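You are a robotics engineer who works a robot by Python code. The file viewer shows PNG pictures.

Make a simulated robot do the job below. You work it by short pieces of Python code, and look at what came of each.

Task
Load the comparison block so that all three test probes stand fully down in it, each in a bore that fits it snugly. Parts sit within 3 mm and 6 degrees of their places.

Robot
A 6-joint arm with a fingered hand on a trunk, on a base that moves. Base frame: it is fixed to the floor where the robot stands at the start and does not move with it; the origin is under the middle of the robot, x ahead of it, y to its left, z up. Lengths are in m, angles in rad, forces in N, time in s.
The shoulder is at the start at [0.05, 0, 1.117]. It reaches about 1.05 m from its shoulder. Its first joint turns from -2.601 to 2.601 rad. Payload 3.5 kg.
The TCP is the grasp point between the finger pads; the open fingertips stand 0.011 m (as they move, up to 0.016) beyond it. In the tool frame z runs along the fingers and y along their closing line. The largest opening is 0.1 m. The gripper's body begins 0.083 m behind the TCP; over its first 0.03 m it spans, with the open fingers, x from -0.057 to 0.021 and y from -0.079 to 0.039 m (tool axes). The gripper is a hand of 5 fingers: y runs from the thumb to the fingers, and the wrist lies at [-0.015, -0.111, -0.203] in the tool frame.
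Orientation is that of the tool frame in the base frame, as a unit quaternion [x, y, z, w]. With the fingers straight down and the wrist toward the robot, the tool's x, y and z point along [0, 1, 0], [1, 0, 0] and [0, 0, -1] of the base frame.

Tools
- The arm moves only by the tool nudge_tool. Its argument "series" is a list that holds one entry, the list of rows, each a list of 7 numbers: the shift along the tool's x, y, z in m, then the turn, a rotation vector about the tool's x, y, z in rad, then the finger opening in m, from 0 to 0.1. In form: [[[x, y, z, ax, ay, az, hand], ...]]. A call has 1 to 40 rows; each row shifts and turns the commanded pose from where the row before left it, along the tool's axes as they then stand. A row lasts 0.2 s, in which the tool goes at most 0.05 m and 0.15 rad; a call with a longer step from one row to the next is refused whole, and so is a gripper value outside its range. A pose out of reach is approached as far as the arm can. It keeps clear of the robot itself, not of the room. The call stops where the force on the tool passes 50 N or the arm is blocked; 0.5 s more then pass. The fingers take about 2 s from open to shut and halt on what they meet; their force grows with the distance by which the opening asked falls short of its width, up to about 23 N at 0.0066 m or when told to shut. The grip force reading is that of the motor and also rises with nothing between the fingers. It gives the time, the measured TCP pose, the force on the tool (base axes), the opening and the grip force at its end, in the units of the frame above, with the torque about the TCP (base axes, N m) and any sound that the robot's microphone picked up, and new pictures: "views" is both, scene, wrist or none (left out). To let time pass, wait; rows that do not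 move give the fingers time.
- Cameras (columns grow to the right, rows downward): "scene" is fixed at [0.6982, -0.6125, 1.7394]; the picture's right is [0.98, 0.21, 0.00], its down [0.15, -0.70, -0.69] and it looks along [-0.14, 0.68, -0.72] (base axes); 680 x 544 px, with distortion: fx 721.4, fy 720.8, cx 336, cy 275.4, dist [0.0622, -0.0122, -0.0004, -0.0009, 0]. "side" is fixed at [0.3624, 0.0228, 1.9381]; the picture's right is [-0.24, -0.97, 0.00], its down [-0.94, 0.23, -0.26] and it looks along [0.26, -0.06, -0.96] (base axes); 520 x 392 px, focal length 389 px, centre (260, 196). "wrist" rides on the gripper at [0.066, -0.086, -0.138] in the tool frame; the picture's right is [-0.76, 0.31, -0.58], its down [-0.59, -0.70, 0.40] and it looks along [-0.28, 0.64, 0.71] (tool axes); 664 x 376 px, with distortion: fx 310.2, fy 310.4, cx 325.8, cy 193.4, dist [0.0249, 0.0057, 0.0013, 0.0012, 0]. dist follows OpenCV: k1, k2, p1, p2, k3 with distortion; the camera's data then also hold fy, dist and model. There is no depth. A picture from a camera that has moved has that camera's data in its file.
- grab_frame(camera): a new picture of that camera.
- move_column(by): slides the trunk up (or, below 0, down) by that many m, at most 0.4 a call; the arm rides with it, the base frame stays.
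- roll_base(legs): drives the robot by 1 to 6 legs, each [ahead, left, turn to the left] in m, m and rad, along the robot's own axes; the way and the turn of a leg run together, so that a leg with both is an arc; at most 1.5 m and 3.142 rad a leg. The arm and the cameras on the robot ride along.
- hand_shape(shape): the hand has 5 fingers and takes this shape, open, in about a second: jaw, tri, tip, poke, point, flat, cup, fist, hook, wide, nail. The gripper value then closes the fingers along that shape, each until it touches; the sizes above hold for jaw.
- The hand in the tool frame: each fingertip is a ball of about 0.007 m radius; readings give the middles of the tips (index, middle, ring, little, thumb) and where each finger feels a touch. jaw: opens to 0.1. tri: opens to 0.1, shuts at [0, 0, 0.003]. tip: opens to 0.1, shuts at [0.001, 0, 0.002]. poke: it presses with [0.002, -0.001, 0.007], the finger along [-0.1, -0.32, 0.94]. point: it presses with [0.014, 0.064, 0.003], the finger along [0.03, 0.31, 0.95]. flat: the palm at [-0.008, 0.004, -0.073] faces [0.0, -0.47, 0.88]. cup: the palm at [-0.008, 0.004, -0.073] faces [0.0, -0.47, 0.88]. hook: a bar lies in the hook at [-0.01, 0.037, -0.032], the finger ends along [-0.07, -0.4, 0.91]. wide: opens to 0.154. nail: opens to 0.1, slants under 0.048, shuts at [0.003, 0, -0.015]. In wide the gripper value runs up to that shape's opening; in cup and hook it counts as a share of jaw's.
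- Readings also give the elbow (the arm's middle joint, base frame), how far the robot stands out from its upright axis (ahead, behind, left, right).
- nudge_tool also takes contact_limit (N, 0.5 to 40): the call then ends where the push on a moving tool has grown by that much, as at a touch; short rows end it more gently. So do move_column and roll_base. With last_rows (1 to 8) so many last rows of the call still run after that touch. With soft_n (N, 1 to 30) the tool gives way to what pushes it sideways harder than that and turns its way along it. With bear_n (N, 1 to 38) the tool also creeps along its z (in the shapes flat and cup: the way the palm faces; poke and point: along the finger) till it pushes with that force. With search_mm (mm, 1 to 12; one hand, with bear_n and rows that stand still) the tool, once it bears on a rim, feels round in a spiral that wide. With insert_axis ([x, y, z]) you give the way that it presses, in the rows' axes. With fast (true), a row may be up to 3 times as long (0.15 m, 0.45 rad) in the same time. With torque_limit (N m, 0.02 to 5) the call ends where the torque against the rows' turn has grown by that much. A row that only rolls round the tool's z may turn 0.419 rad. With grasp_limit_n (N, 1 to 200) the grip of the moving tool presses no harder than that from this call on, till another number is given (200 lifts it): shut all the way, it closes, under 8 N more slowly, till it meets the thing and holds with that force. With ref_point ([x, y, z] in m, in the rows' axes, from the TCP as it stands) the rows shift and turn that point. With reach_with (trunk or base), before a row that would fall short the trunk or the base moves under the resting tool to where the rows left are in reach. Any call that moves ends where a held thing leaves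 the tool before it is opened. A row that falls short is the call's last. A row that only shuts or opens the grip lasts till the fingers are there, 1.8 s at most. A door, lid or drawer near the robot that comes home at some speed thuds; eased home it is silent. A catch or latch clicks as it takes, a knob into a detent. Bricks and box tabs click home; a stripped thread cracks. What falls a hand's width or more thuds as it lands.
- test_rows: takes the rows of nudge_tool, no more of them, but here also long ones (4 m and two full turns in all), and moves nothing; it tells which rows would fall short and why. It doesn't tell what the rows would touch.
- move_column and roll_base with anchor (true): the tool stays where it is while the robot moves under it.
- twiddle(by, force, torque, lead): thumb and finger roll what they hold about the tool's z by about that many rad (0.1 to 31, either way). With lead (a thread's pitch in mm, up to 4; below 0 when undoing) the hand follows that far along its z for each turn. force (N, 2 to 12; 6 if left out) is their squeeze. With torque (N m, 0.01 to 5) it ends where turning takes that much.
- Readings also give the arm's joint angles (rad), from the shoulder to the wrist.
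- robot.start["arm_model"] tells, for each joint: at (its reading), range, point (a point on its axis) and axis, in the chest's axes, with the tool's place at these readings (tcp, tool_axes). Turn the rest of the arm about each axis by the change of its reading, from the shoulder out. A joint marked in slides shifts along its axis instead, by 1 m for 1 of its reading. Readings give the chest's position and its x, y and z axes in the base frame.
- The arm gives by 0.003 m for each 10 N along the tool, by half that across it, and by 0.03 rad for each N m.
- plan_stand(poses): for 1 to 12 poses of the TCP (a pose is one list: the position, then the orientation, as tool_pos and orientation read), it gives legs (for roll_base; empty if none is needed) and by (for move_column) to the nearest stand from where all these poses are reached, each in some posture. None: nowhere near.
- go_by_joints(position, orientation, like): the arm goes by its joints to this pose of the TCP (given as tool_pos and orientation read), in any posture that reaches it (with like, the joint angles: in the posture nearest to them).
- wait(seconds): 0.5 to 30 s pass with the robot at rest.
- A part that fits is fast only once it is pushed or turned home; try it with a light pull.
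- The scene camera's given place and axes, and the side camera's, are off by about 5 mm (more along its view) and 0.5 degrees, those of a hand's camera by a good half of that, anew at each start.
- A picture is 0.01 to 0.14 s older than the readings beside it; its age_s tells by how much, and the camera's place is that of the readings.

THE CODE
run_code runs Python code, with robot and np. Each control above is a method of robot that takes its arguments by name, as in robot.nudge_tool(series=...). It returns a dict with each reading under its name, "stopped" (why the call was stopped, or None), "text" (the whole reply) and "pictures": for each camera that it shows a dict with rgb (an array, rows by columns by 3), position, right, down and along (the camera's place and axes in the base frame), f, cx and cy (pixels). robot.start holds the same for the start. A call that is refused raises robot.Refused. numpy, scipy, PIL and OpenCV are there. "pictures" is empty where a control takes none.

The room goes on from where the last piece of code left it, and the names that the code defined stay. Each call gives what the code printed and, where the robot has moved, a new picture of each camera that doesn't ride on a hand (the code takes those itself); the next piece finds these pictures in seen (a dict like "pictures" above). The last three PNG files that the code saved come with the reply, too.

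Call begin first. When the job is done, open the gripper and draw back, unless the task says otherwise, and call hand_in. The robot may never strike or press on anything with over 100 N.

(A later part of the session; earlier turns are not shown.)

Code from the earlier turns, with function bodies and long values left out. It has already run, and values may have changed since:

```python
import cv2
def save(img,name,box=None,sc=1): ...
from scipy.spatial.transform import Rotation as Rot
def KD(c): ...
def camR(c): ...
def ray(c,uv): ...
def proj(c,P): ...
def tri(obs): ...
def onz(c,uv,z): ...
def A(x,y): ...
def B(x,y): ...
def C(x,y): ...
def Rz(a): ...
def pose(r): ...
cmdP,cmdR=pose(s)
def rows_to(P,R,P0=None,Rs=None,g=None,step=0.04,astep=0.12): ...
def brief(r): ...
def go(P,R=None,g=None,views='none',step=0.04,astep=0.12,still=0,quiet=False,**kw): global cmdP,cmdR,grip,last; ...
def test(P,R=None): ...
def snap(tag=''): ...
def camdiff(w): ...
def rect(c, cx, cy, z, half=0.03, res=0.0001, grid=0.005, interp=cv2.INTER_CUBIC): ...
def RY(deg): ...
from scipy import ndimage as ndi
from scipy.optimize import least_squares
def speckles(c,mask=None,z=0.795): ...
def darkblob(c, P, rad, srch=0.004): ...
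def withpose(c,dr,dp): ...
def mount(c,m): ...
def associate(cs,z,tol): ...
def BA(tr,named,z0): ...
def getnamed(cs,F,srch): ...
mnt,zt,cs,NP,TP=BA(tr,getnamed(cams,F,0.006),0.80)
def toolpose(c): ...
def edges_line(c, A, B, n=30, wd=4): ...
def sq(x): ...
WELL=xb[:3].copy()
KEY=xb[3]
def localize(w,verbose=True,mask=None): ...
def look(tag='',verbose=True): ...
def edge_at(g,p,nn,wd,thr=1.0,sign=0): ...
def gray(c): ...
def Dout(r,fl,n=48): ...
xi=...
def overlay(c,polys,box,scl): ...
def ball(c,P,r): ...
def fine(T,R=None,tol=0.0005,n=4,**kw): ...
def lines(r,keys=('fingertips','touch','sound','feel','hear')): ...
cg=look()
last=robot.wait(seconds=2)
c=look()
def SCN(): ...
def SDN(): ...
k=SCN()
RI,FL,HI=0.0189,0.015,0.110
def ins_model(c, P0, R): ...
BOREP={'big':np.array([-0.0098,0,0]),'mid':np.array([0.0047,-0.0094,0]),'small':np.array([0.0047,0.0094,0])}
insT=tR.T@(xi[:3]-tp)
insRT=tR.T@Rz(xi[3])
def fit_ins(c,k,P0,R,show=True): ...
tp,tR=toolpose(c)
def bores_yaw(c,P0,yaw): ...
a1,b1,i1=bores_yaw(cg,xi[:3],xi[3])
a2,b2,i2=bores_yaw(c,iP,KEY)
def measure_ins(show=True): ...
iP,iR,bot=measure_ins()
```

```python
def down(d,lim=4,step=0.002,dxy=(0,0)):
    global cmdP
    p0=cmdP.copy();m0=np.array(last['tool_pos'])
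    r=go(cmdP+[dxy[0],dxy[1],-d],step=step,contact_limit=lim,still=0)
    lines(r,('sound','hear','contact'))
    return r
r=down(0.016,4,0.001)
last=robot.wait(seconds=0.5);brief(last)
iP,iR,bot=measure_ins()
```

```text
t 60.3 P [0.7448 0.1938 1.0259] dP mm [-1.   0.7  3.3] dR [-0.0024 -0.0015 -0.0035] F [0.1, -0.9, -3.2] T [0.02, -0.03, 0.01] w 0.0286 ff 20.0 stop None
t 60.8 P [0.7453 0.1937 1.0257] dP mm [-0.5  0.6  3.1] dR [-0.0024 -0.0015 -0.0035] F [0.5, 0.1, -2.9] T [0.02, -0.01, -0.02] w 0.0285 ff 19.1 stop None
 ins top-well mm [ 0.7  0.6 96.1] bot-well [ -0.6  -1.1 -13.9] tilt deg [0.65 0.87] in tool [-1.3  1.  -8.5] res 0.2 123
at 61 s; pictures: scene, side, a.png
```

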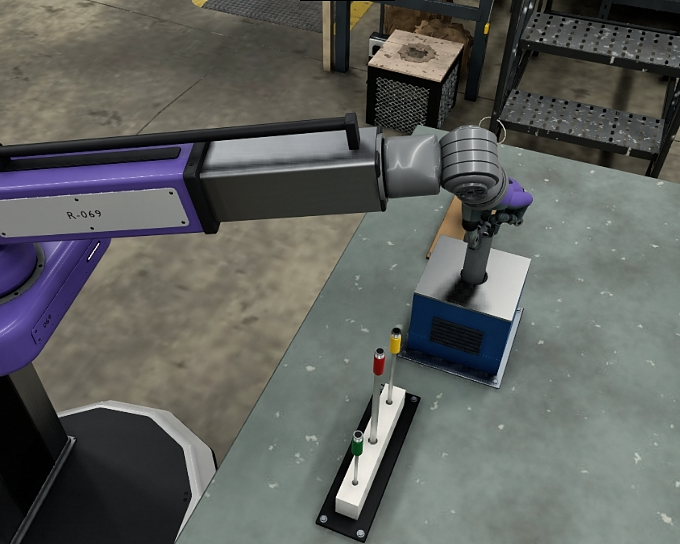

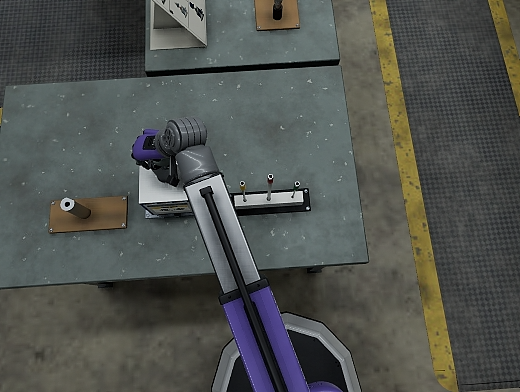

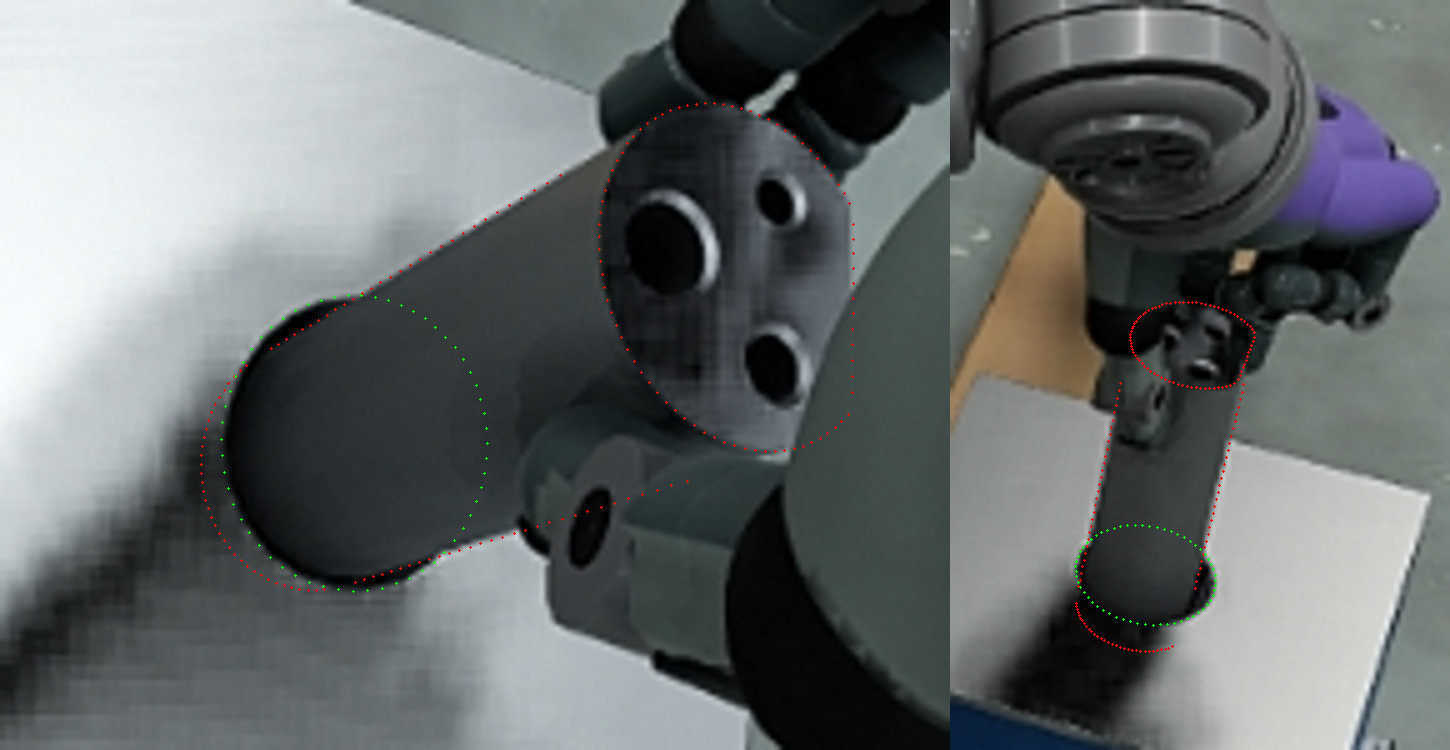

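```python
for d in (0.02,0.02,0.02):
    r=down(d,4,0.002)
    if r['stopped']: break
    last=robot.wait(seconds=0.5);brief(last)
    c=look()
iP,iR,bot=measure_ins()
```

```text
t 63.2 P [0.7462 0.1951 1.0064] dP mm [0.4 2.  3.8] dR [-0.0024 -0.0015 -0.0035] F [-0.4, -0.2, -2.1] T [0.02, 0.01, -0.02] w 0.0285 ff 19.1 stop None
t 63.7 P [0.7462 0.195  1.0066] dP mm [0.4 1.9 4. ] dR [-0.0024 -0.0015 -0.0035] F [0.1, 0.2, -2.1] T [0.03, -0.03, -0.02] w 0.0285 ff 19.1 stop None
 loc n 22 px 0.09 corr [ 0.8  0.5 -0.3 -0.4  0.1  0.4] tool [0.7465 0.1946 1.006 ] tool-cmd mm [0.7 1.5 3.4] mrad [-4.1 -1.1 -1.5]
t 66.0 P [0.7464 0.1942 0.9863] dP mm [0.6 1.1 3.7] dR [-0.0044 -0.001  -0.0035] F [0.5, -0.7, -2.7] T [0.02, 0.0, 0.0] w 0.0285 ff 19.0 stop None
t 66.5 P [0.7464 0.1942 0.9863] dP mm [0.6 1.1 3.7] dR [-0.0044 -0.001  -0.0035] F [0.2, 0.2, -3.0] T [-0.02, 0.03, -0.02] w 0.0285 ff 18.9 stop None
 loc n 21 px 0.08 corr [ 2.  -0.5 -0.4 -0.5  0.7  0.5] tool [0.7475 0.1949 0.9863] tool-cmd mm [1.7 1.8 3.8] mrad [-5.1 -0.5 -1.2]
t 68.8 P [0.7456 0.1941 0.9646] dP mm [-0.2  1.   2. ] dR [-0.0019  0.0005 -0.0035] F [0.5, -0.5, -2.4] T [0.0, -0.03, 0.0] w 0.0287 ff 19.0 stop None
t 69.3 P [0.7456 0.1941 0.9649] dP mm [-0.2  1.   2.3] dR [-0.0024 -0.0015 -0.0035] F [0.6, -0.6, -2.4] T [0.02, 0.0, -0.01] w 0.0287 ff 19.2 stop None
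 loc n 17 px 0.07 corr [-0.7  0.6 -0.7  0.3  0.  -0. ] tool [0.7466 0.1945 0.9664] tool-cmd mm [0.7 1.4 3.8] mrad [-4.  -1.1 -1.4]
 ins top-well mm [ 1.3  1.2 35.3] bot-well [  0.8   0.5 -74.7] tilt deg [0.24 0.37] in tool [-1.8  1.9 -6.8] res 0.1 53
at 69 s; pictures: scene, side, a.png
```

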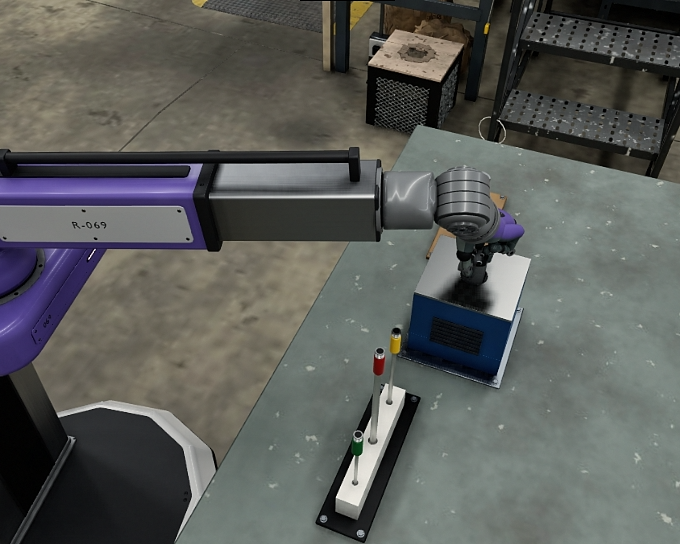

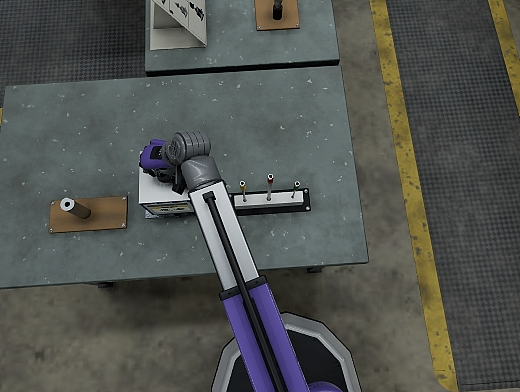

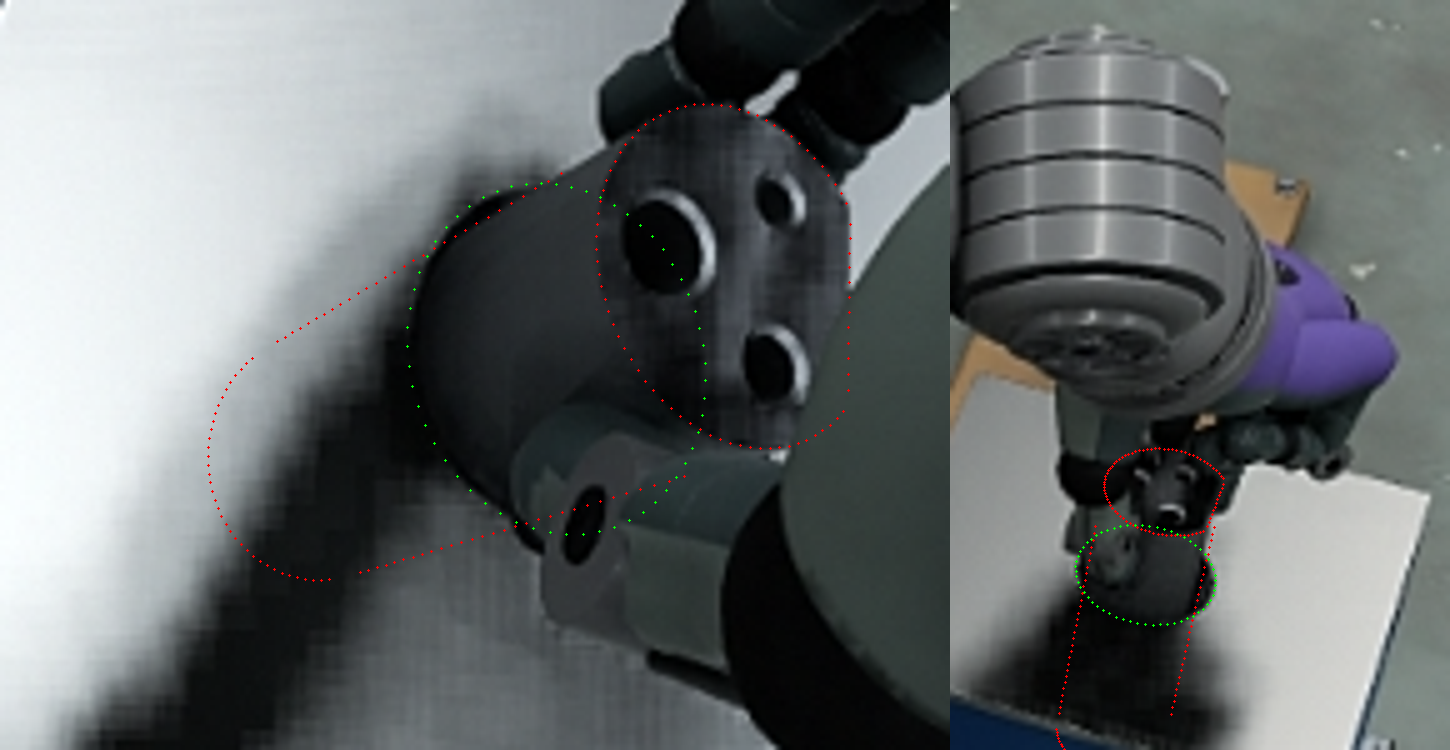

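```python
r=down(0.017,3.5,0.001,dxy=(0.0005,0))
last=robot.wait(seconds=0.5);brief(last);lines(last)
c=look();save(overlay(c,[],(220,180,400,350),5),'a.png')
```

```text
t 73.2 P [0.7461 0.1937 0.9508] dP mm [-0.2  0.6  5.2] dR [-0.0024 -0.0015 -0.0035] F [-0.3, 1.7, -0.3] T [0.0, 0.04, 0.01] w 0.0287 ff 20.4 stop None
t 73.7 P [0.7462 0.1937 0.9508] dP mm [-0.1  0.6  5.2] dR [-0.0044 -0.001  -0.0035] F [-0.6, 1.5, 0.1] T [0.02, 0.01, -0.02] w 0.0287 ff 19.6 stop None
    fingertips: [[0.0088, 0.0205, 0.0043], [-0.0072, 0.0235, 0.0052], [-0.0218, -0.0192, -0.0547], [-0.0319, -0.0173, -0.062], [-0.0005, -0.0221, 0.0027]]
    touch: [[0.0072, 0.0171, 0.0041], [-0.0069, 0.0197, 0.0045], -, -, [-0.0007, -0.0181, 0.0045]]
 loc n 18 px 0.09 corr [ 0.8 -1.3  0.4 -0.5 -0.6  0.6] tool [0.7464 0.194  0.952 ] tool-cmd mm [0.  0.9 6.4] mrad [-4.6 -0.5 -1.9]
at 74 s; pictures: scene, side, a.png
```

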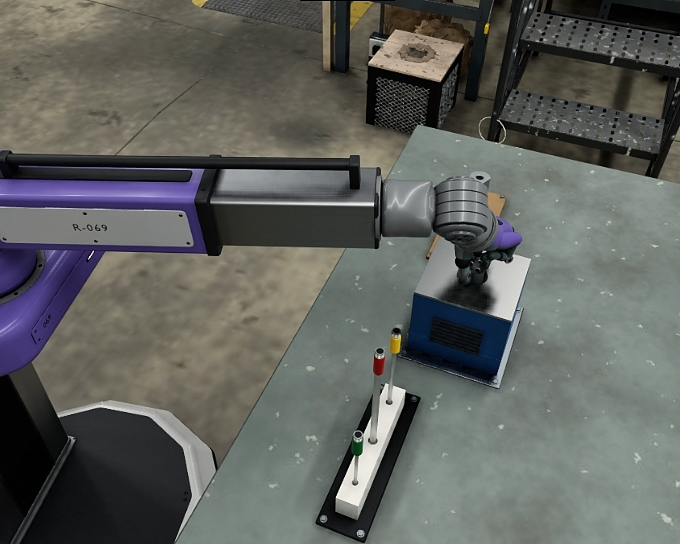

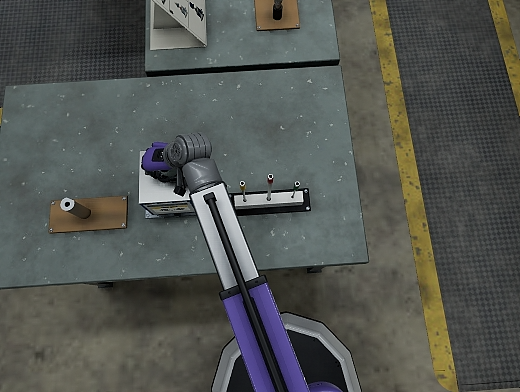

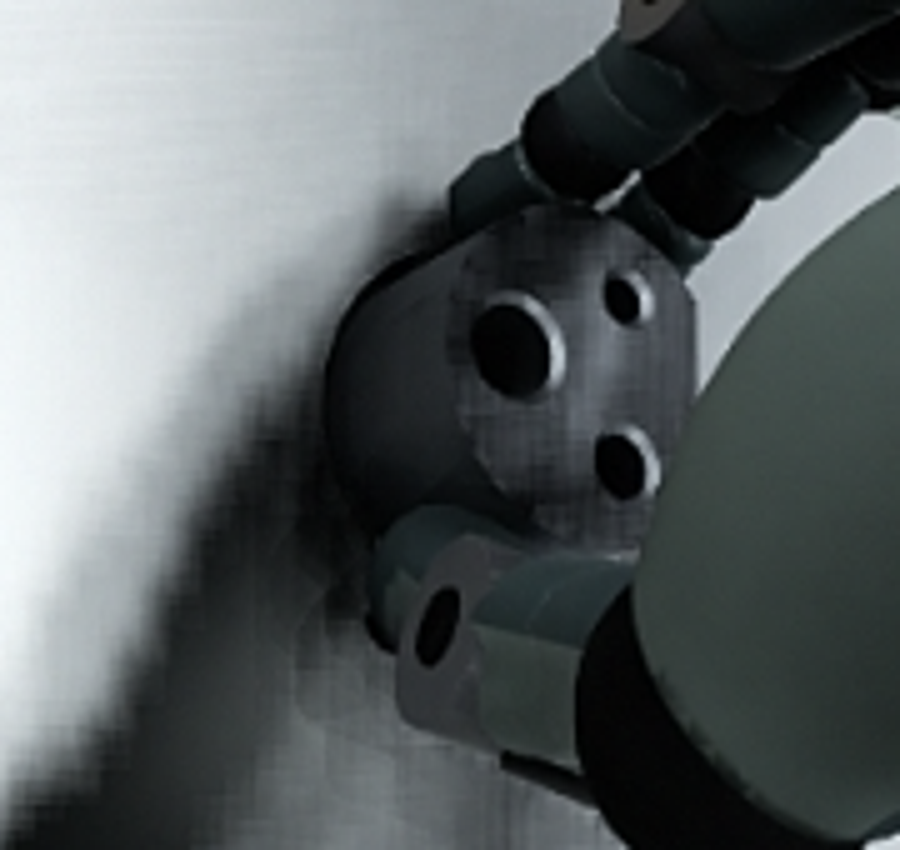

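```python
ims=[]
for g in (0.027,0.031,0.035,0.05):
    go(cmdP,g=g,still=3);lines(last,('touch','mean','sound','hear'))
    c=look(verbose=False);ims.append(overlay(c,[],(260,190,400,330),3))
save(np.hstack(ims),'a.png')
```

```text
t 74.8 P [0.7463 0.1936 0.9507] dP mm [-0.   0.5  5.1] dR [-0.0024 -0.0015 -0.0035] F [0.4, 0.3, -0.1] T [0.02, 0.0, -0.02] w 0.0306 ff 14.0 stop None
    mean force: [-0.15, 1.06, 0.38]
    touch: [[0.0055, 0.018, 0.0032], [-0.0081, 0.0193, 0.004], -, -, [-0.0013, -0.0188, 0.0038]]
t 76.1 P [0.7462 0.1934 0.9509] dP mm [-0.1  0.3  5.3] dR [-0.0044 -0.001  -0.0035] F [-0.2, -1.5, 4.0] T [-0.11, 0.11, 0.0] w 0.0327 ff 7.8 stop None
    mean force: [0.08, 0.2, 2.75]
    touch: [[0.0076, 0.0171, 0.0044], [-0.0068, 0.0194, 0.003], -, -, [0.0009, -0.0224, 0.0077]]
t 77.1 P [0.7463 0.1937 0.9508] dP mm [-0.   0.6  5.2] dR [-0.0044 -0.001  -0.0035] F [0.3, 0.4, 2.7] T [-0.04, 0.04, -0.01] w 0.0356 ff 0.0 stop None
    mean force: [0.19, 0.16, 3.09]
    touch: [[0.0059, 0.0181, 0.0037], [-0.01, 0.0228, 0.0081], -, -, [0.0026, -0.024, 0.0103]]
t 78.8 P [0.746  0.1922 0.9529] dP mm [-0.3 -0.9  7.3] dR [-0.0044 -0.001  -0.0035] F [0.0, 1.2, 4.1] T [-0.12, 0.11, 0.0] w 0.0546 ff 0.1 stop None
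    mean force: [-0.06, 0.13, 2.77]
    touch: [-, -, -, -, [0.0046, -0.0379, 0.0114]]
at 79 s; pictures: scene, side, a.png
```

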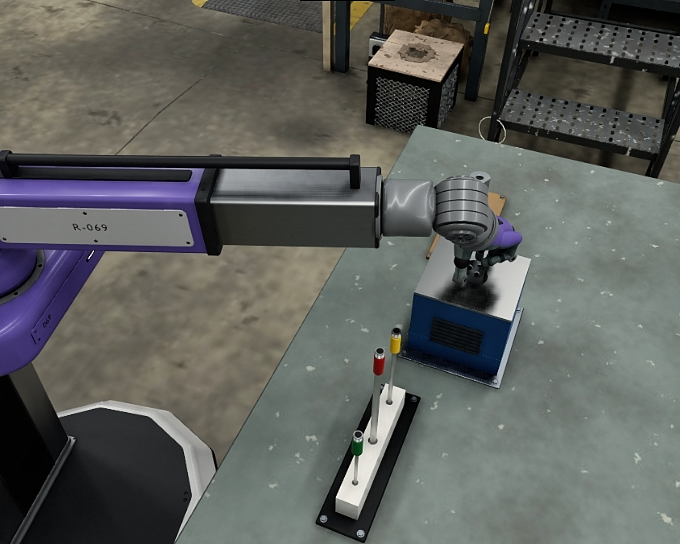

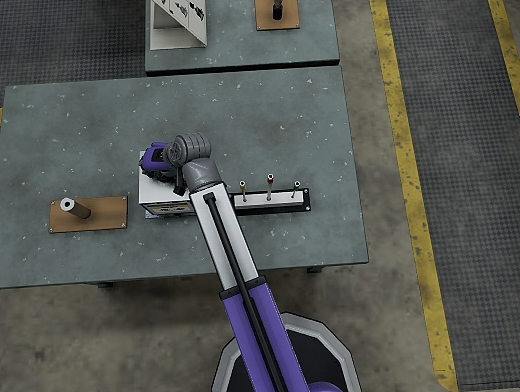

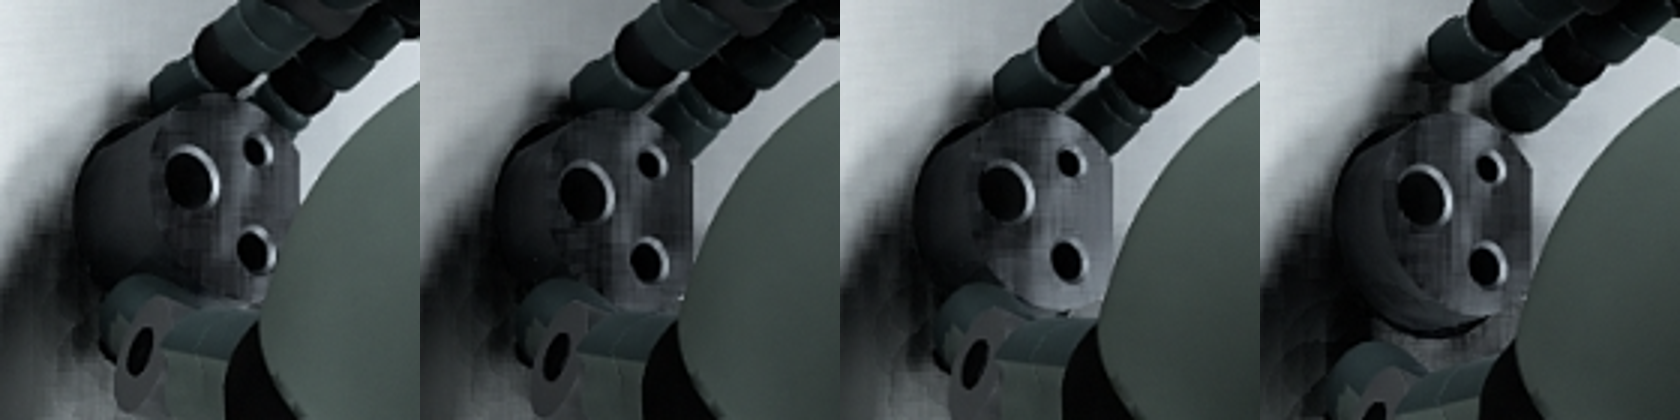

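```python
go(cmdP+[0,0,0.012],step=0.004)
go([0.7478,0.194,1.0],g=0.07,still=2);W1=[look()]
go([0.74,0.16,1.0],RY(20),still=2);W1.append(look())
go([0.73,0.16,1.0],RY(-25),still=2);W1.append(look())
go([0.69,0.15,0.995],RY(0),still=2);W1.append(look())
go([0.75,0.15,1.06],RY(0),still=2);W1.append(look())
k=SCN();k2=SDN()
def fit_top(vs,x0):
    x=np.array(x0,float)
    for wd in (4,2,1.5):
        P,T=Dout(0.0188,0.0149);P=P@Rz(x[3]).T+x[:3];T=T@Rz(x[3]).T;E=[]
        for cc in vs:
            g=gray(cc);p=proj(cc,P);q=proj(cc,P+T*1e-4);d=(q-p);d/=np.linalg.norm(d,axis=1,keepdims=True);nn=np.c_[-d[:,1],d[:,0]]
            e=[(k,edge_at(g,p[k],nn[k],wd)) for k in range(len(P))];e=[a for a in e if a[1] is not None]
            if len(e): k=np.array([a[0] for a in e]);E.append((cc,k,np.array([a[1] for a in e]),nn[k]))
        def f(x):
            P,T=Dout(0.0188,0.0149);P=P@Rz(x[3]).T+x[:3]
            return np.concatenate([((proj(cc,P[k])-U)*nn).sum(1) for cc,k,U,nn in E])
        so=least_squares(f,x,loss='cauchy',f_scale=0.3,x_scale=0.001);x=so.x;print(x,np.degrees(x[3]),np.median(np.abs(so.fun)))
    return x
xt=fit_top(W1,[WELL[0],WELL[1],0.952,KEY])
save(np.vstack([np.hstack([rect(v,xt[0],xt[1],xt[2],0.025) for v in W1[:3]]),np.hstack([rect(v,xt[0],xt[1],xt[2],0.025) for v in W1[3:]+[k]])]),'a.png')
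```

```text
t 79.9 P [0.7453 0.1934 0.9622] dP mm [-1.   0.3  4.6] dR [-0.0044 -0.001  -0.0035] F [1.2, 0.2, -1.0] T [-0.04, 0.01, -0.01] w 0.0516 ff 0.0 stop None
t 80.8 P [0.7484 0.1972 1.0036] dP mm [0.6 3.2 3.6] dR [-0.0044 -0.001  -0.0035] F [-0.2, -0.5, 0.1] T [0.0, -0.05, 0.0] w 0.0691 ff 0.1 stop None
 loc n 22 px 0.09 corr [ 0.4  0.5 -0.3 -1.   0.  -0.1] tool [0.7491 0.1976 1.004 ] tool-cmd mm [1.3 3.6 4. ] mrad [-5.1 -1.1 -1.5]
t 82.7 P [0.7395 0.161  1.0059] dP mm [-0.5  1.   5.9] dR [ 0.0049 -0.0034 -0.0009] F [0.0, -0.1, 0.0] T [0.0, 0.01, -0.02] w 0.0692 ff 0.1 stop None
 loc n 17 px 0.07 corr [ 0.3 -1.2 -0.7 -0.6 -1.3  1.2] tool [0.7396 0.1611 1.0052] tool-cmd mm [-0.4  1.1  5.2] mrad [ 4.4 -2.6 -2.4]
t 84.6 P [0.7281 0.1601 1.0036] dP mm [-1.9  0.1  3.6] dR [-0.0029 -0.0066 -0.0028] F [-0.7, 0.4, -0.3] T [0.01, -0.01, 0.01] w 0.0692 ff 0.1 stop None
 loc n 17 px 0.1 corr [ 0.7  1.3  1.4 -0.   0.  -0.1] tool [0.7281 0.16   1.0046] tool-cmd mm [-1.9 -0.   4.6] mrad [-2.2 -4.5 -1.7]
t 86.1 P [0.6889 0.151  0.9976] dP mm [-1.1  1.   2.6] dR [-0.0028  0.     -0.0028] F [-0.5, 0.3, 0.4] T [-0.01, 0.02, 0.01] w 0.0692 ff 0.2 stop None
 loc n 16 px 0.11 corr [ 1.1 -0.1 -1.1 -0.1 -0.6 -0.1] tool [0.6883 0.1507 0.9997] tool-cmd mm [-1.7  0.7  4.7] mrad [-3.  -1.6 -2.6]
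t 87.4 P [0.7509 0.1517 1.0648] dP mm [0.9 1.7 4.8] dR [-0.0028  0.     -0.0028] F [-0.5, -0.8, 0.3] T [-0.02, -0.01, 0.0] w 0.0692 ff 0.0 stop None
 loc n 23 px 0.07 corr [-0.  -1.  -0.2 -0.6 -0.3  1.1] tool [0.7501 0.1513 1.0646] tool-cmd mm [0.1 1.3 4.6] mrad [-2.9 -0.  -3.2]
[ 0.7475  0.194   0.9522 -0.1383] -7.921816140832961 0.1411668587534908
[ 0.7476  0.194   0.9521 -0.1357] -7.777156158223282 0.12952788216028324
[ 0.7476  0.194   0.9521 -0.1366] -7.827881216673484 0.10284780162787968
at 87 s; pictures: scene, side, a.png
```

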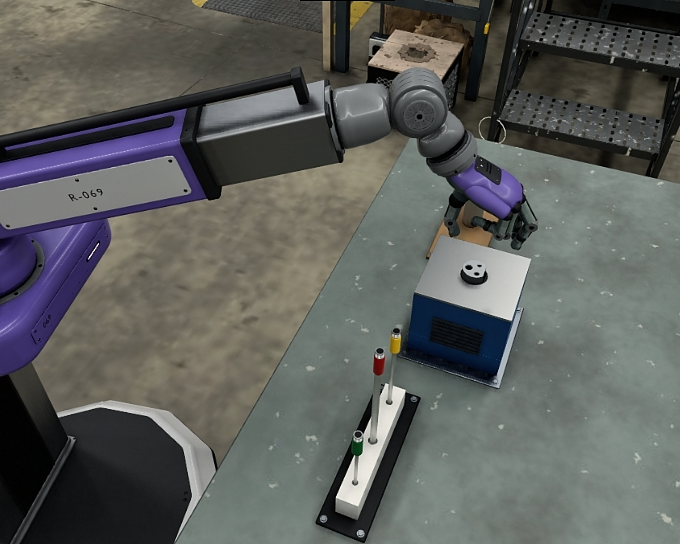

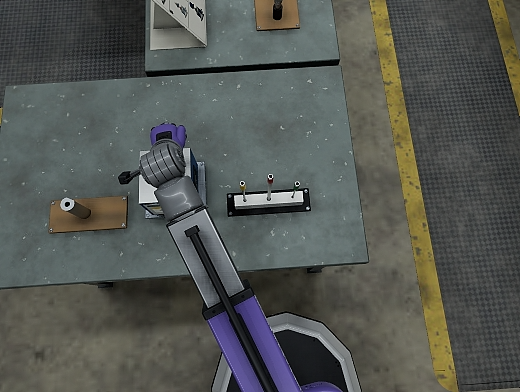

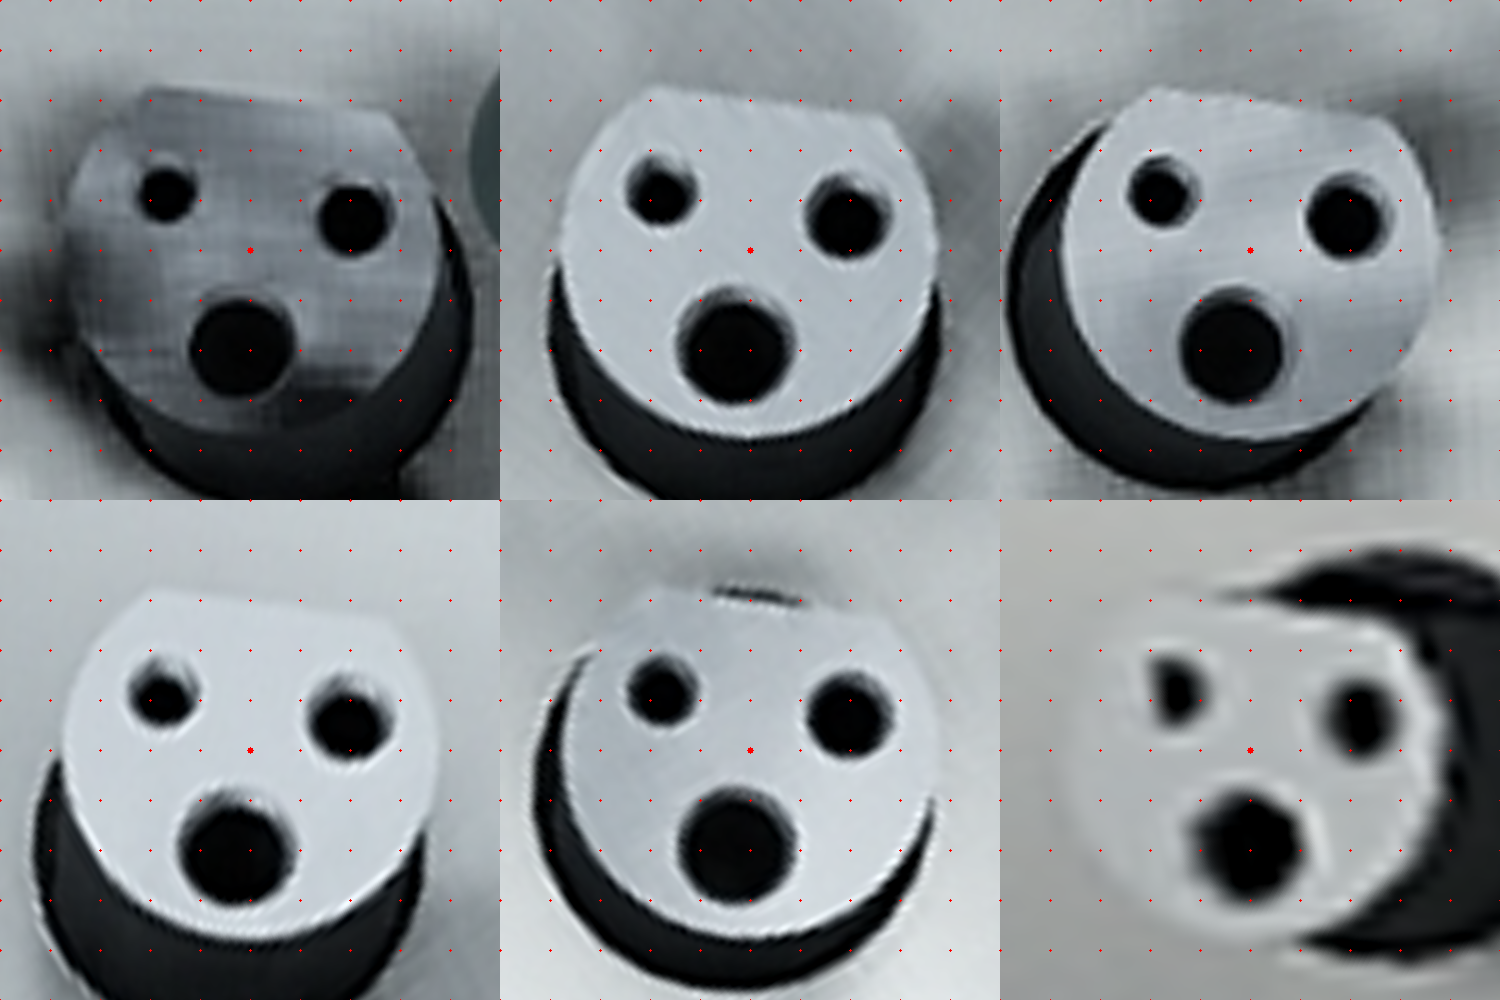

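```python
go([0.7476,0.194,1.0],g=0.0,still=8)
go([0.7476,0.194,0.968],step=0.008)
r=down(0.016,7,0.001)
last=robot.wait(seconds=0.5);brief(last);lines(last);c=look()
go(cmdP+[0,0,0.015],step=0.005)
go([0.74,0.16,1.0],RY(20),g=0.07,still=4);W2=[look()]
go([0.73,0.16,1.0],RY(-25),still=2);W2.append(look())
go([0.75,0.15,1.06],RY(0),still=2);W2.append(look())
xt2=fit_top(W2,xt)
def vrect(c,P,z0,z1,half=0.012,res=0.0002):
    d=P-c['position'];u=np.cross(d,[0,0,1.]);u/=np.linalg.norm(u)
    a=np.arange(-half,half,res)+res/2;z=np.arange(z1,z0,-res)-res/2
    X=np.array([P[0],P[1],0])+a[None,:,None]*u+z[:,None,None]*np.array([0,0,1.])
    uv=proj(c,X.reshape(-1,3)).reshape(len(z),len(a),2).astype(np.float32)
    im=cv2.remap(np.ascontiguousarray(c['rgb']),uv[...,0],uv[...,1],cv2.INTER_CUBIC)
    for zz in np.arange(np.ceil(z0*100)/100,z1,0.01): cv2.line(im,(0,int((z1-zz)/res)),(6,int((z1-zz)/res)),(255,0,0),1)
    for t in(-0.01,-0.005,0,0.005,0.01): im[::12,min(int((t+half)/res),im.shape[1]-1)]=(255,0,0)
    return im
save(np.hstack([vrect(cs[i],NP[n],0.83,1.06) for n in('grn','yel','red') for i in(12,13,0)]),'a.png')
```

```text
t 89.9 P [0.7488 0.1934 1.0031] dP mm [ 1.2 -0.6  3.1] dR [-0.0028  0.     -0.0028] F [0.3, 0.4, 0.3] T [-0.01, 0.0, -0.02] w 0.011 ff 0.0 stop None
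t 91.3 P [0.7474 0.1938 0.9725] dP mm [-0.2 -0.2  4.5] dR [-0.0028  0.     -0.0028] F [0.2, 0.2, -1.1] T [0.02, -0.01, 0.04] w 0.0001 ff 22.9 stop None
t 94.4 P [0.747  0.1939 0.9643] dP mm [-0.6 -0.1 12.3] dR [-0.0028  0.     -0.0028] F [0.3, -0.5, 1.2] T [0.02, 0.01, 0.01] w 0.0001 ff 14.1 stop stopped in row 13: the force on the tool changed by as much as was asked; the commanded pose now lies on the row's line, as far along as the tool got
clock: 94.4
tool_pos: [0.747, 0.1939, 0.9643]
orientation: [0.708, 0.706, -0.001, 0.001]
ft_force: [0.3, -0.5, 1.2]
torque: [0.02, 0.01, 0.01]
gripper_width: 0.0001
finger_force: 14.1
shape: tri
fingertips: [[0.0094, 0.0034, 0.0016], [-0.008, 0.0001, 0.0026], [-0.0229, -0.0176, -0.0493], [-0.0321, -0.0165, -0.0568], [0.0012, -0.0033, 0.0014]]
joint angles: [-0.295, 1.655, 0.0, 0.133, -0.211, -1.038, 0.347]
elbow: [0.5377, 0.1484, 1.1605]
joints allow a turn about the tool's z of: [1.745, -1.396]
trunk travel left (down, up): [-0.612, 0.098]
robot x, y, heading: [0.0004, 0.0016, -0.0]
stands out: [0.79, 0.31, 0.31, 0.31]
chest position: [0.0004, 0.0014, 1.1164]
chest axes: [[1.0, -0.0001, -0.0007], [0.0001, 1.0, -0.001], [0.0007, 0.001, 1.0]]
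stopped in row 13: the force on the tool changed by as much as was asked; the commanded pose now lies on the row's line, as far along as the tool got
t 94.9 P [0.7474 0.1943 0.964 ] dP mm [ 0.4  0.4 -0.3] dR [-0.0028  0.     -0.0028] F [0.5, -0.6, 1.1] T [0.02, 0.05, 0.01] w 0.0001 ff 17.4 stop None
    fingertips: [[0.0082, 0.0016, 0.0004], [-0.0109, -0.0007, 0.002], [-0.0234, -0.018, -0.051], [-0.0327, -0.0172, -0.0586], [-0.0005, -0.0011, 0.0014]]
 loc n 17 px 0.08 corr [-0.3 -1.5  1.4  0.1  0.3  0.3] tool [0.747  0.1935 0.9644] tool-cmd mm [-0.  -0.4  0.1] mrad [-3.6 -0.2 -3.6]
t 96.0 P [0.7479 0.195  0.9789] dP mm [ 0.9  1.1 -0.4] dR [-0.0028  0.     -0.0028] F [0.1, 0.9, -1.6] T [-0.02, -0.02, 0.01] w 0.0001 ff 20.9 stop None
t 97.5 P [0.7416 0.1609 1.0004] dP mm [1.6 0.9 0.4] dR [ 0.      0.     -0.0009] F [-0.7, 0.2, -0.3] T [0.02, 0.01, 0.01] w 0.0714 ff 0.1 stop None
 loc n 16 px 0.06 corr [ 1.5 -0.9 -0.3 -0.3  0.4  0.8] tool [0.7407 0.161  0.9997] tool-cmd mm [ 0.7  1.  -0.3] mrad [2.  1.6 0.6]
t 99.4 P [0.7305 0.1597 0.9992] dP mm [ 0.5 -0.3 -0.8] dR [-0.0028  0.0006 -0.0028] F [0.1, 0.1, -0.3] T [0.01, -0.01, -0.05] w 0.0714 ff 0.0 stop None
 loc n 17 px 0.09 corr [-0.   0.5 -0.1 -0.8 -0.3  0.7] tool [0.7293 0.1607 0.9998] tool-cmd mm [-0.7  0.7 -0.2] mrad [-0.9  0.6 -2.2]
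t 100.7 P [0.7505 0.1495 1.0581] dP mm [ 0.5 -0.5 -1.9] dR [ 0.0014  0.0042 -0.0028] F [-0.8, 0.5, 0.4] T [0.02, -0.01, 0.0] w 0.0714 ff 0.3 stop None
 loc n 23 px 0.07 corr [ 1.3 -1.7  0.6  1.3  0.1  0.1] tool [0.75   0.1497 1.0579] tool-cmd mm [ 0.  -0.3 -2.1] mrad [ 2.   3.6 -1.9]
[ 0.7477  0.1942  0.9519 -0.1604] -9.191437091262683 0.14337232990615772
[ 0.7477  0.1942  0.9519 -0.1633] -9.35824322224983 0.12253234994711476
[ 0.7477  0.1942  0.9519 -0.1621] -9.288022356591945 0.10276590881033434
at 101 s; pictures: scene, side, a.png
```

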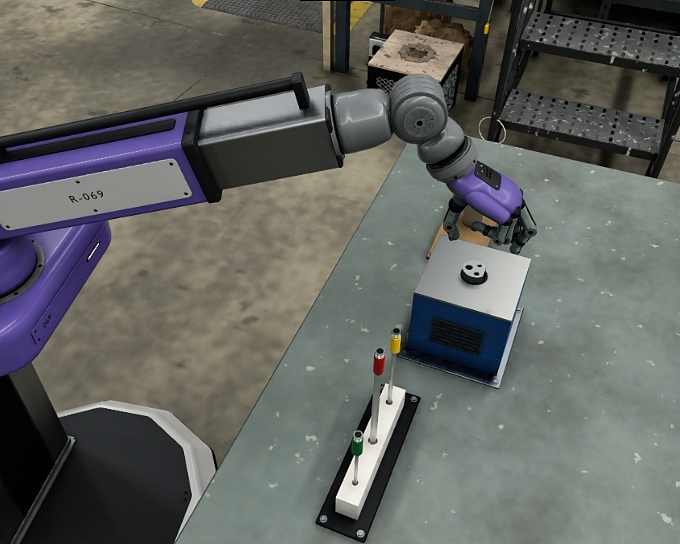

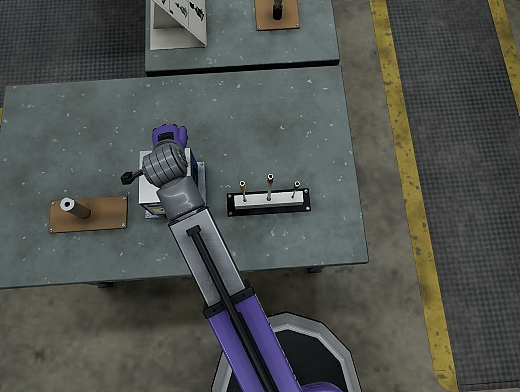

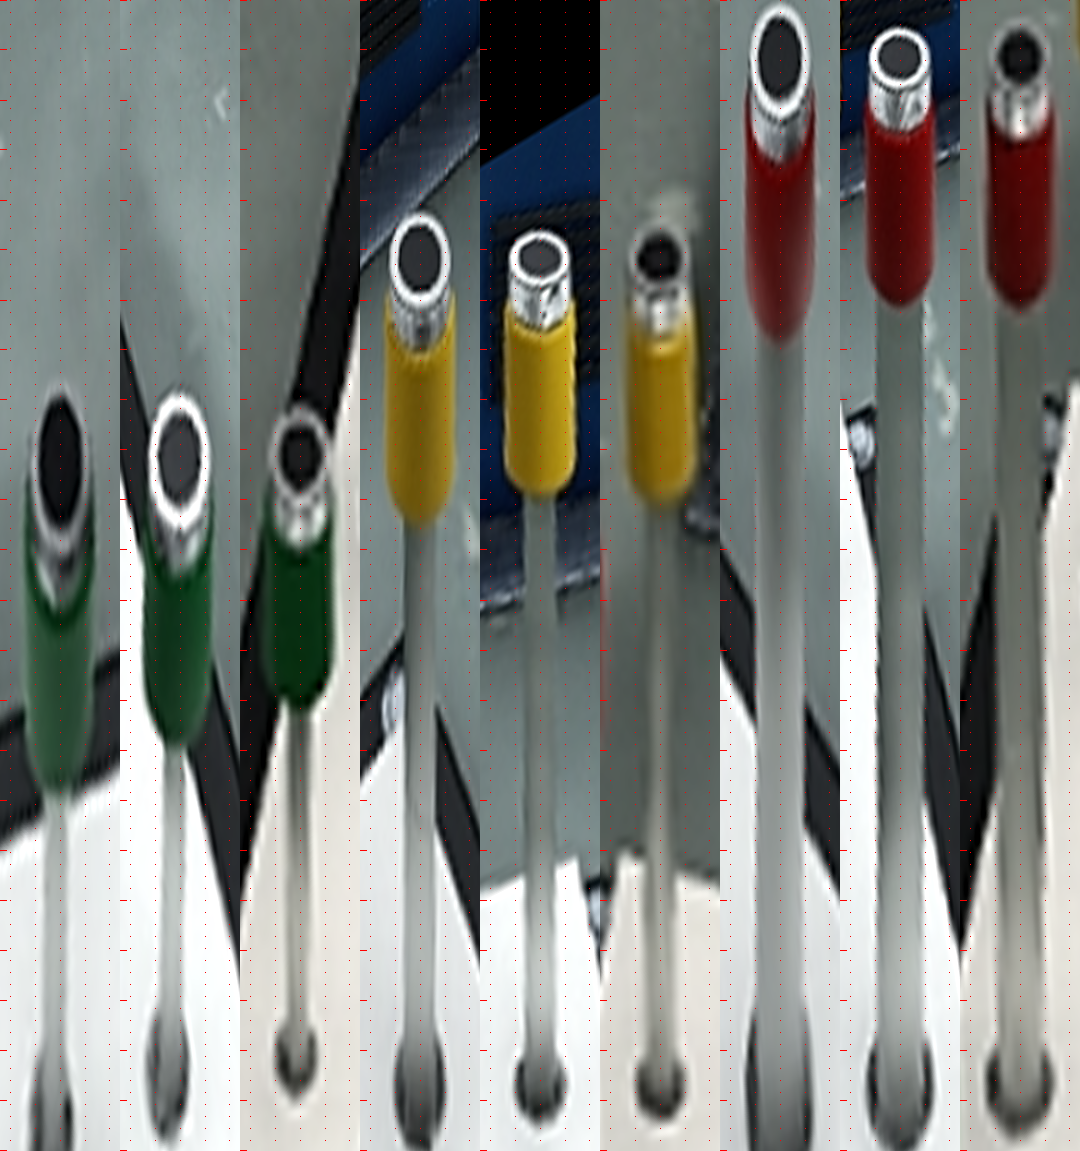

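```python
xt=xt2.copy()
# bore centres from the chamfer's outer circle
def bore_fit(vs,P,r):
    x=np.r_[P[:2],r];a=np.linspace(0,2*np.pi,40,endpoint=False);U0=np.c_[np.cos(a),np.sin(a),0*a];pts=[]
    for cc in vs:
        g=gray(cc);Pw=P+r*U0;p=proj(cc,Pw);q=proj(cc,Pw+U0*1e-4);nn=(q-p)/np.linalg.norm(q-p,axis=1,keepdims=True)
        v=cc['position'][:2]-P[:2];v/=np.linalg.norm(v)
        for j in range(len(a)):
            if U0[j,:2]@v<0.3: continue
            e=edge_at(g,p[j],nn[j],2,1.0,1)
            if e is not None: pts.append(onz(cc,e,P[2])[:2])
    pts=np.array(pts);so=least_squares(lambda x:(np.linalg.norm(pts-x[:2],axis=1)-x[2])*1e3,x,loss='cauchy',f_scale=0.2,x_scale=0.001)
    return so.x
BW={}
for nm,r in(('big',0.006),('mid',0.0043),('small',0.0036)):
    P=xt[:3]+Rz(xt[3])@BOREP[nm]
    bl=[darkblob(v,P,r-0.0003,0.002) for v in W2]
    print(nm,P,bore_fit(W2,P,r),[b[1][:2] for b in bl if b]);BW[nm]=P
GC=np.array([-0.0005,0.0008,0])
def grasp_pose(n,yaw,dz=0.016):
    R=RY(yaw);return NP[n]-[0,0,dz]-R@GC,R
P,R=grasp_pose('grn',20)
go([0.75,0.10,1.11],g=0.045)
go([P[0]+0.02,P[1]-0.01,1.11],R)
test(P,R)
go([P[0],P[1],1.0],R,step=0.02,still=2);c=look()
b=darkblob(c,NP['grn'],0.0045);print(b,NP['grn'])
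save(c['rgb'],'a.png',sc=2)
```

```text
big [0.738  0.1958 0.9519] [0.7382 0.1957 0.006 ] [array([0.7378, 0.1958]), array([0.738 , 0.1964]), array([0.7378, 0.1958])]
mid [0.7508 0.1842 0.9519] [0.751  0.1842 0.0044] [array([0.7505, 0.1843]), array([0.7505, 0.1847]), array([0.7505, 0.1843])]
small [0.7538 0.2027 0.9519] [0.7538 0.2028 0.0035] [array([0.7534, 0.2027]), array([0.7536, 0.2031]), array([0.7534, 0.2029])]
t 101.6 P [0.7502 0.1019 1.1061] dP mm [ 0.2  1.9 -3.9] dR [ 0.0042  0.0014 -0.0028] F [-0.2, 0.2, -0.3] T [-0.01, 0.0, 0.0] w 0.0527 ff 0.0 stop None
t 104.1 P [ 0.648  -0.1529  1.1082] dP mm [-0.6 -0.5 -1.8] dR [ 0.0023  0.0033 -0.0037] F [0.0, -0.1, -0.1] T [0.0, 0.01, 0.01] w 0.0448 ff 0.1 stop None
every row is in reach
fingertips at the last pose, as now bent (base frame): [[0.654, -0.124, 0.948], [0.659, -0.14, 0.948], [0.621, -0.17, 0.993], [0.625, -0.179, 1.001], [0.601, -0.152, 0.949]]
t 105.8 P [ 0.6275 -0.1413  0.9995] dP mm [-1.1  1.1 -0.5] dR [ 0.0023  0.0033 -0.0009] F [0.0, 0.0, -0.7] T [-0.02, 0.05, 0.0] w 0.0448 ff 0.0 stop None
 loc n 19 px 0.08 corr [ 0.9 -1.3 -0.3 -0.3  0.5  0.2] tool [ 0.6269 -0.1415  0.9992] tool-cmd mm [-1.7  0.8 -0.8] mrad [ 0.6  3.9 -1. ]
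(array([303.0241, 268.6353]), array([ 0.6297, -0.1428,  0.9683]), np.float32(91.598114)) [ 0.6295 -0.1426  0.9683]
at 106 s; pictures: scene, side, a.png
```

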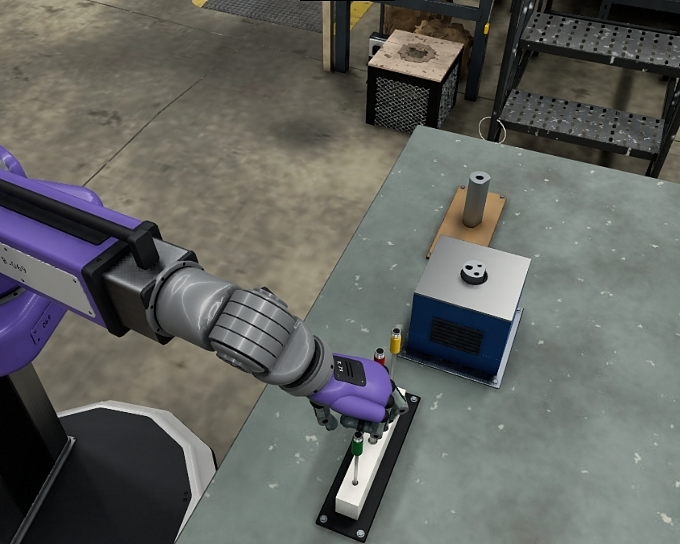

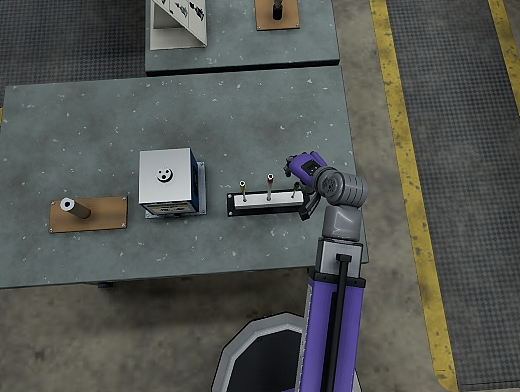

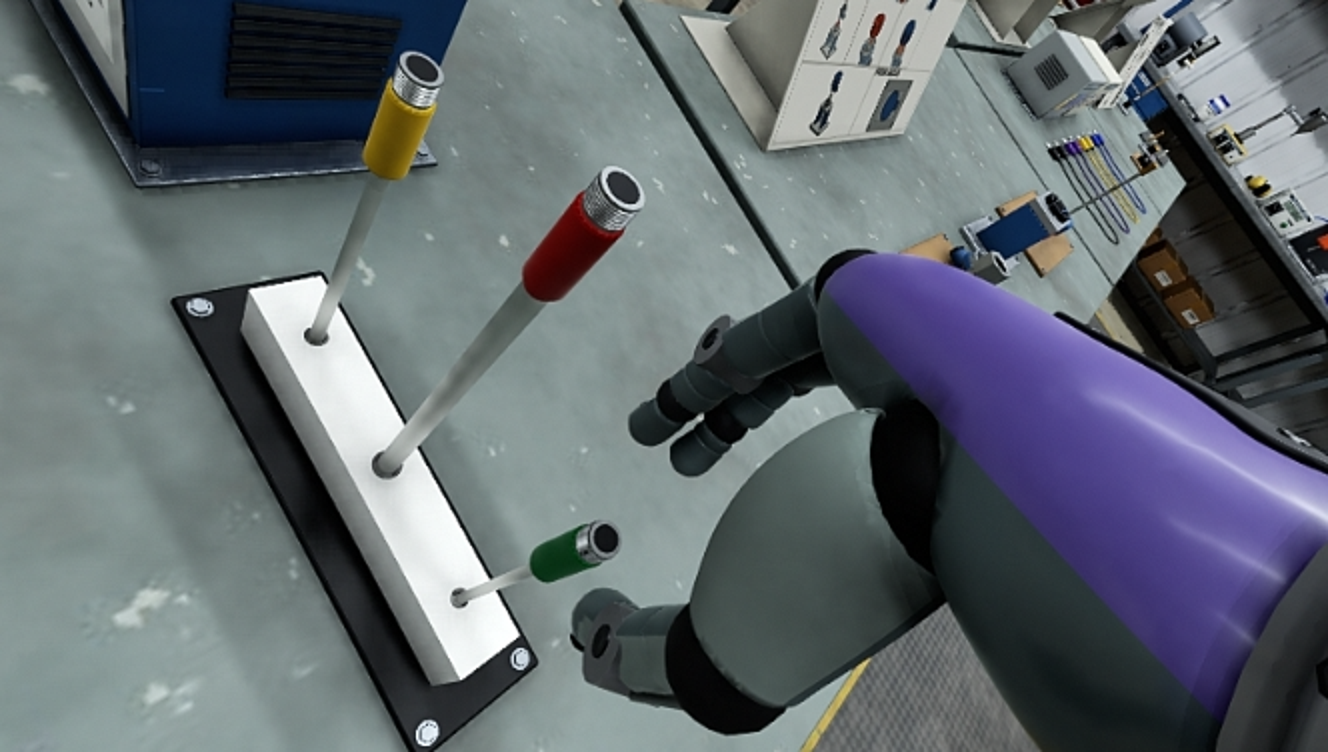

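```python
go(P+[0.001,-0.0005,0],R,step=0.005,contact_limit=3)
c=fine(P,n=3)
ims=[overlay(c,[],(220,190,400,340),3)]
for g in (0.024,0.017,0.012,0.008):
    go(cmdP,g=g,still=2);lines(last)
    c=look(verbose=False);ims.append(overlay(c,[],(220,190,400,340),3))
    if last['finger_force']>5: break
while len(ims)<6: ims.append(ims[0]*0)
save(np.vstack([np.hstack(ims[:3]),np.hstack(ims[3:])]),'a.png')
```

```text
t 108.2 P [ 0.6293 -0.1425  0.9514] dP mm [-0.3  0.4 -0.9] dR [-0.001   0.0056 -0.0009] F [0.3, 0.0, 0.4] T [0.01, 0.02, 0.0] w 0.0448 ff 0.1 stop None
  fine err mm [-0.9 -0.2  1.4]
  fine err mm [-0.3  0.5  0.5]
  fine err mm [-0.6  0.1 -0.6]
t 111.2 P [ 0.6292 -0.1425  0.9525] dP mm [ 0.8  0.1 -1.7] dR [-0.001   0.0056 -0.0009] F [0.0, -0.2, -0.2] T [-0.04, 0.0, 0.0] w 0.0228 ff 0.0 stop None
    fingertips: [[0.008, 0.0193, 0.0037], [-0.0086, 0.0191, 0.0036], [-0.024, -0.0176, -0.0412], [-0.0332, -0.0148, -0.048], [0.0002, -0.0206, 0.0031]]
t 112.3 P [ 0.6292 -0.1424  0.9525] dP mm [ 0.8  0.2 -1.7] dR [-0.001   0.0056 -0.0009] F [-0.2, 0.9, -0.4] T [0.03, 0.02, -0.02] w 0.0175 ff 0.2 stop None
    fingertips: [[0.0085, 0.0156, 0.0029], [-0.0088, 0.0155, 0.0037], [-0.0233, -0.0168, -0.041], [-0.0332, -0.016, -0.0486], [0.0005, -0.0175, 0.0031]]
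t 113.5 P [ 0.6292 -0.1424  0.9525] dP mm [ 0.8  0.2 -1.7] dR [-0.001   0.0056 -0.0009] F [-0.8, -0.3, 0.2] T [-0.02, 0.02, 0.01] w 0.0122 ff 0.1 stop None
    fingertips: [[0.0092, 0.0128, 0.0033], [-0.008, 0.0124, 0.0043], [-0.0233, -0.0168, -0.041], [-0.0327, -0.0159, -0.049], [0.0004, -0.0137, 0.003]]
t 114.8 P [ 0.6293 -0.1424  0.9524] dP mm [ 0.9  0.2 -1.8] dR [-0.001   0.0056 -0.0009] F [-1.1, -0.9, 0.1] T [-0.01, -0.04, -0.03] w 0.0128 ff 17.5 stop None
    fingertips: [[0.008, 0.0123, 0.0022], [-0.0088, 0.0121, 0.003], [-0.0233, -0.0165, -0.0428], [-0.0325, -0.0161, -0.0505], [0.0006, -0.0079, 0.0005]]
    touch: [[0.0036, 0.0077, 0.0028], [-0.0065, 0.0076, 0.0029], -, -, [0.0, -0.0024, 0.0007]]
at 115 s; pictures: scene, side, a.png
```

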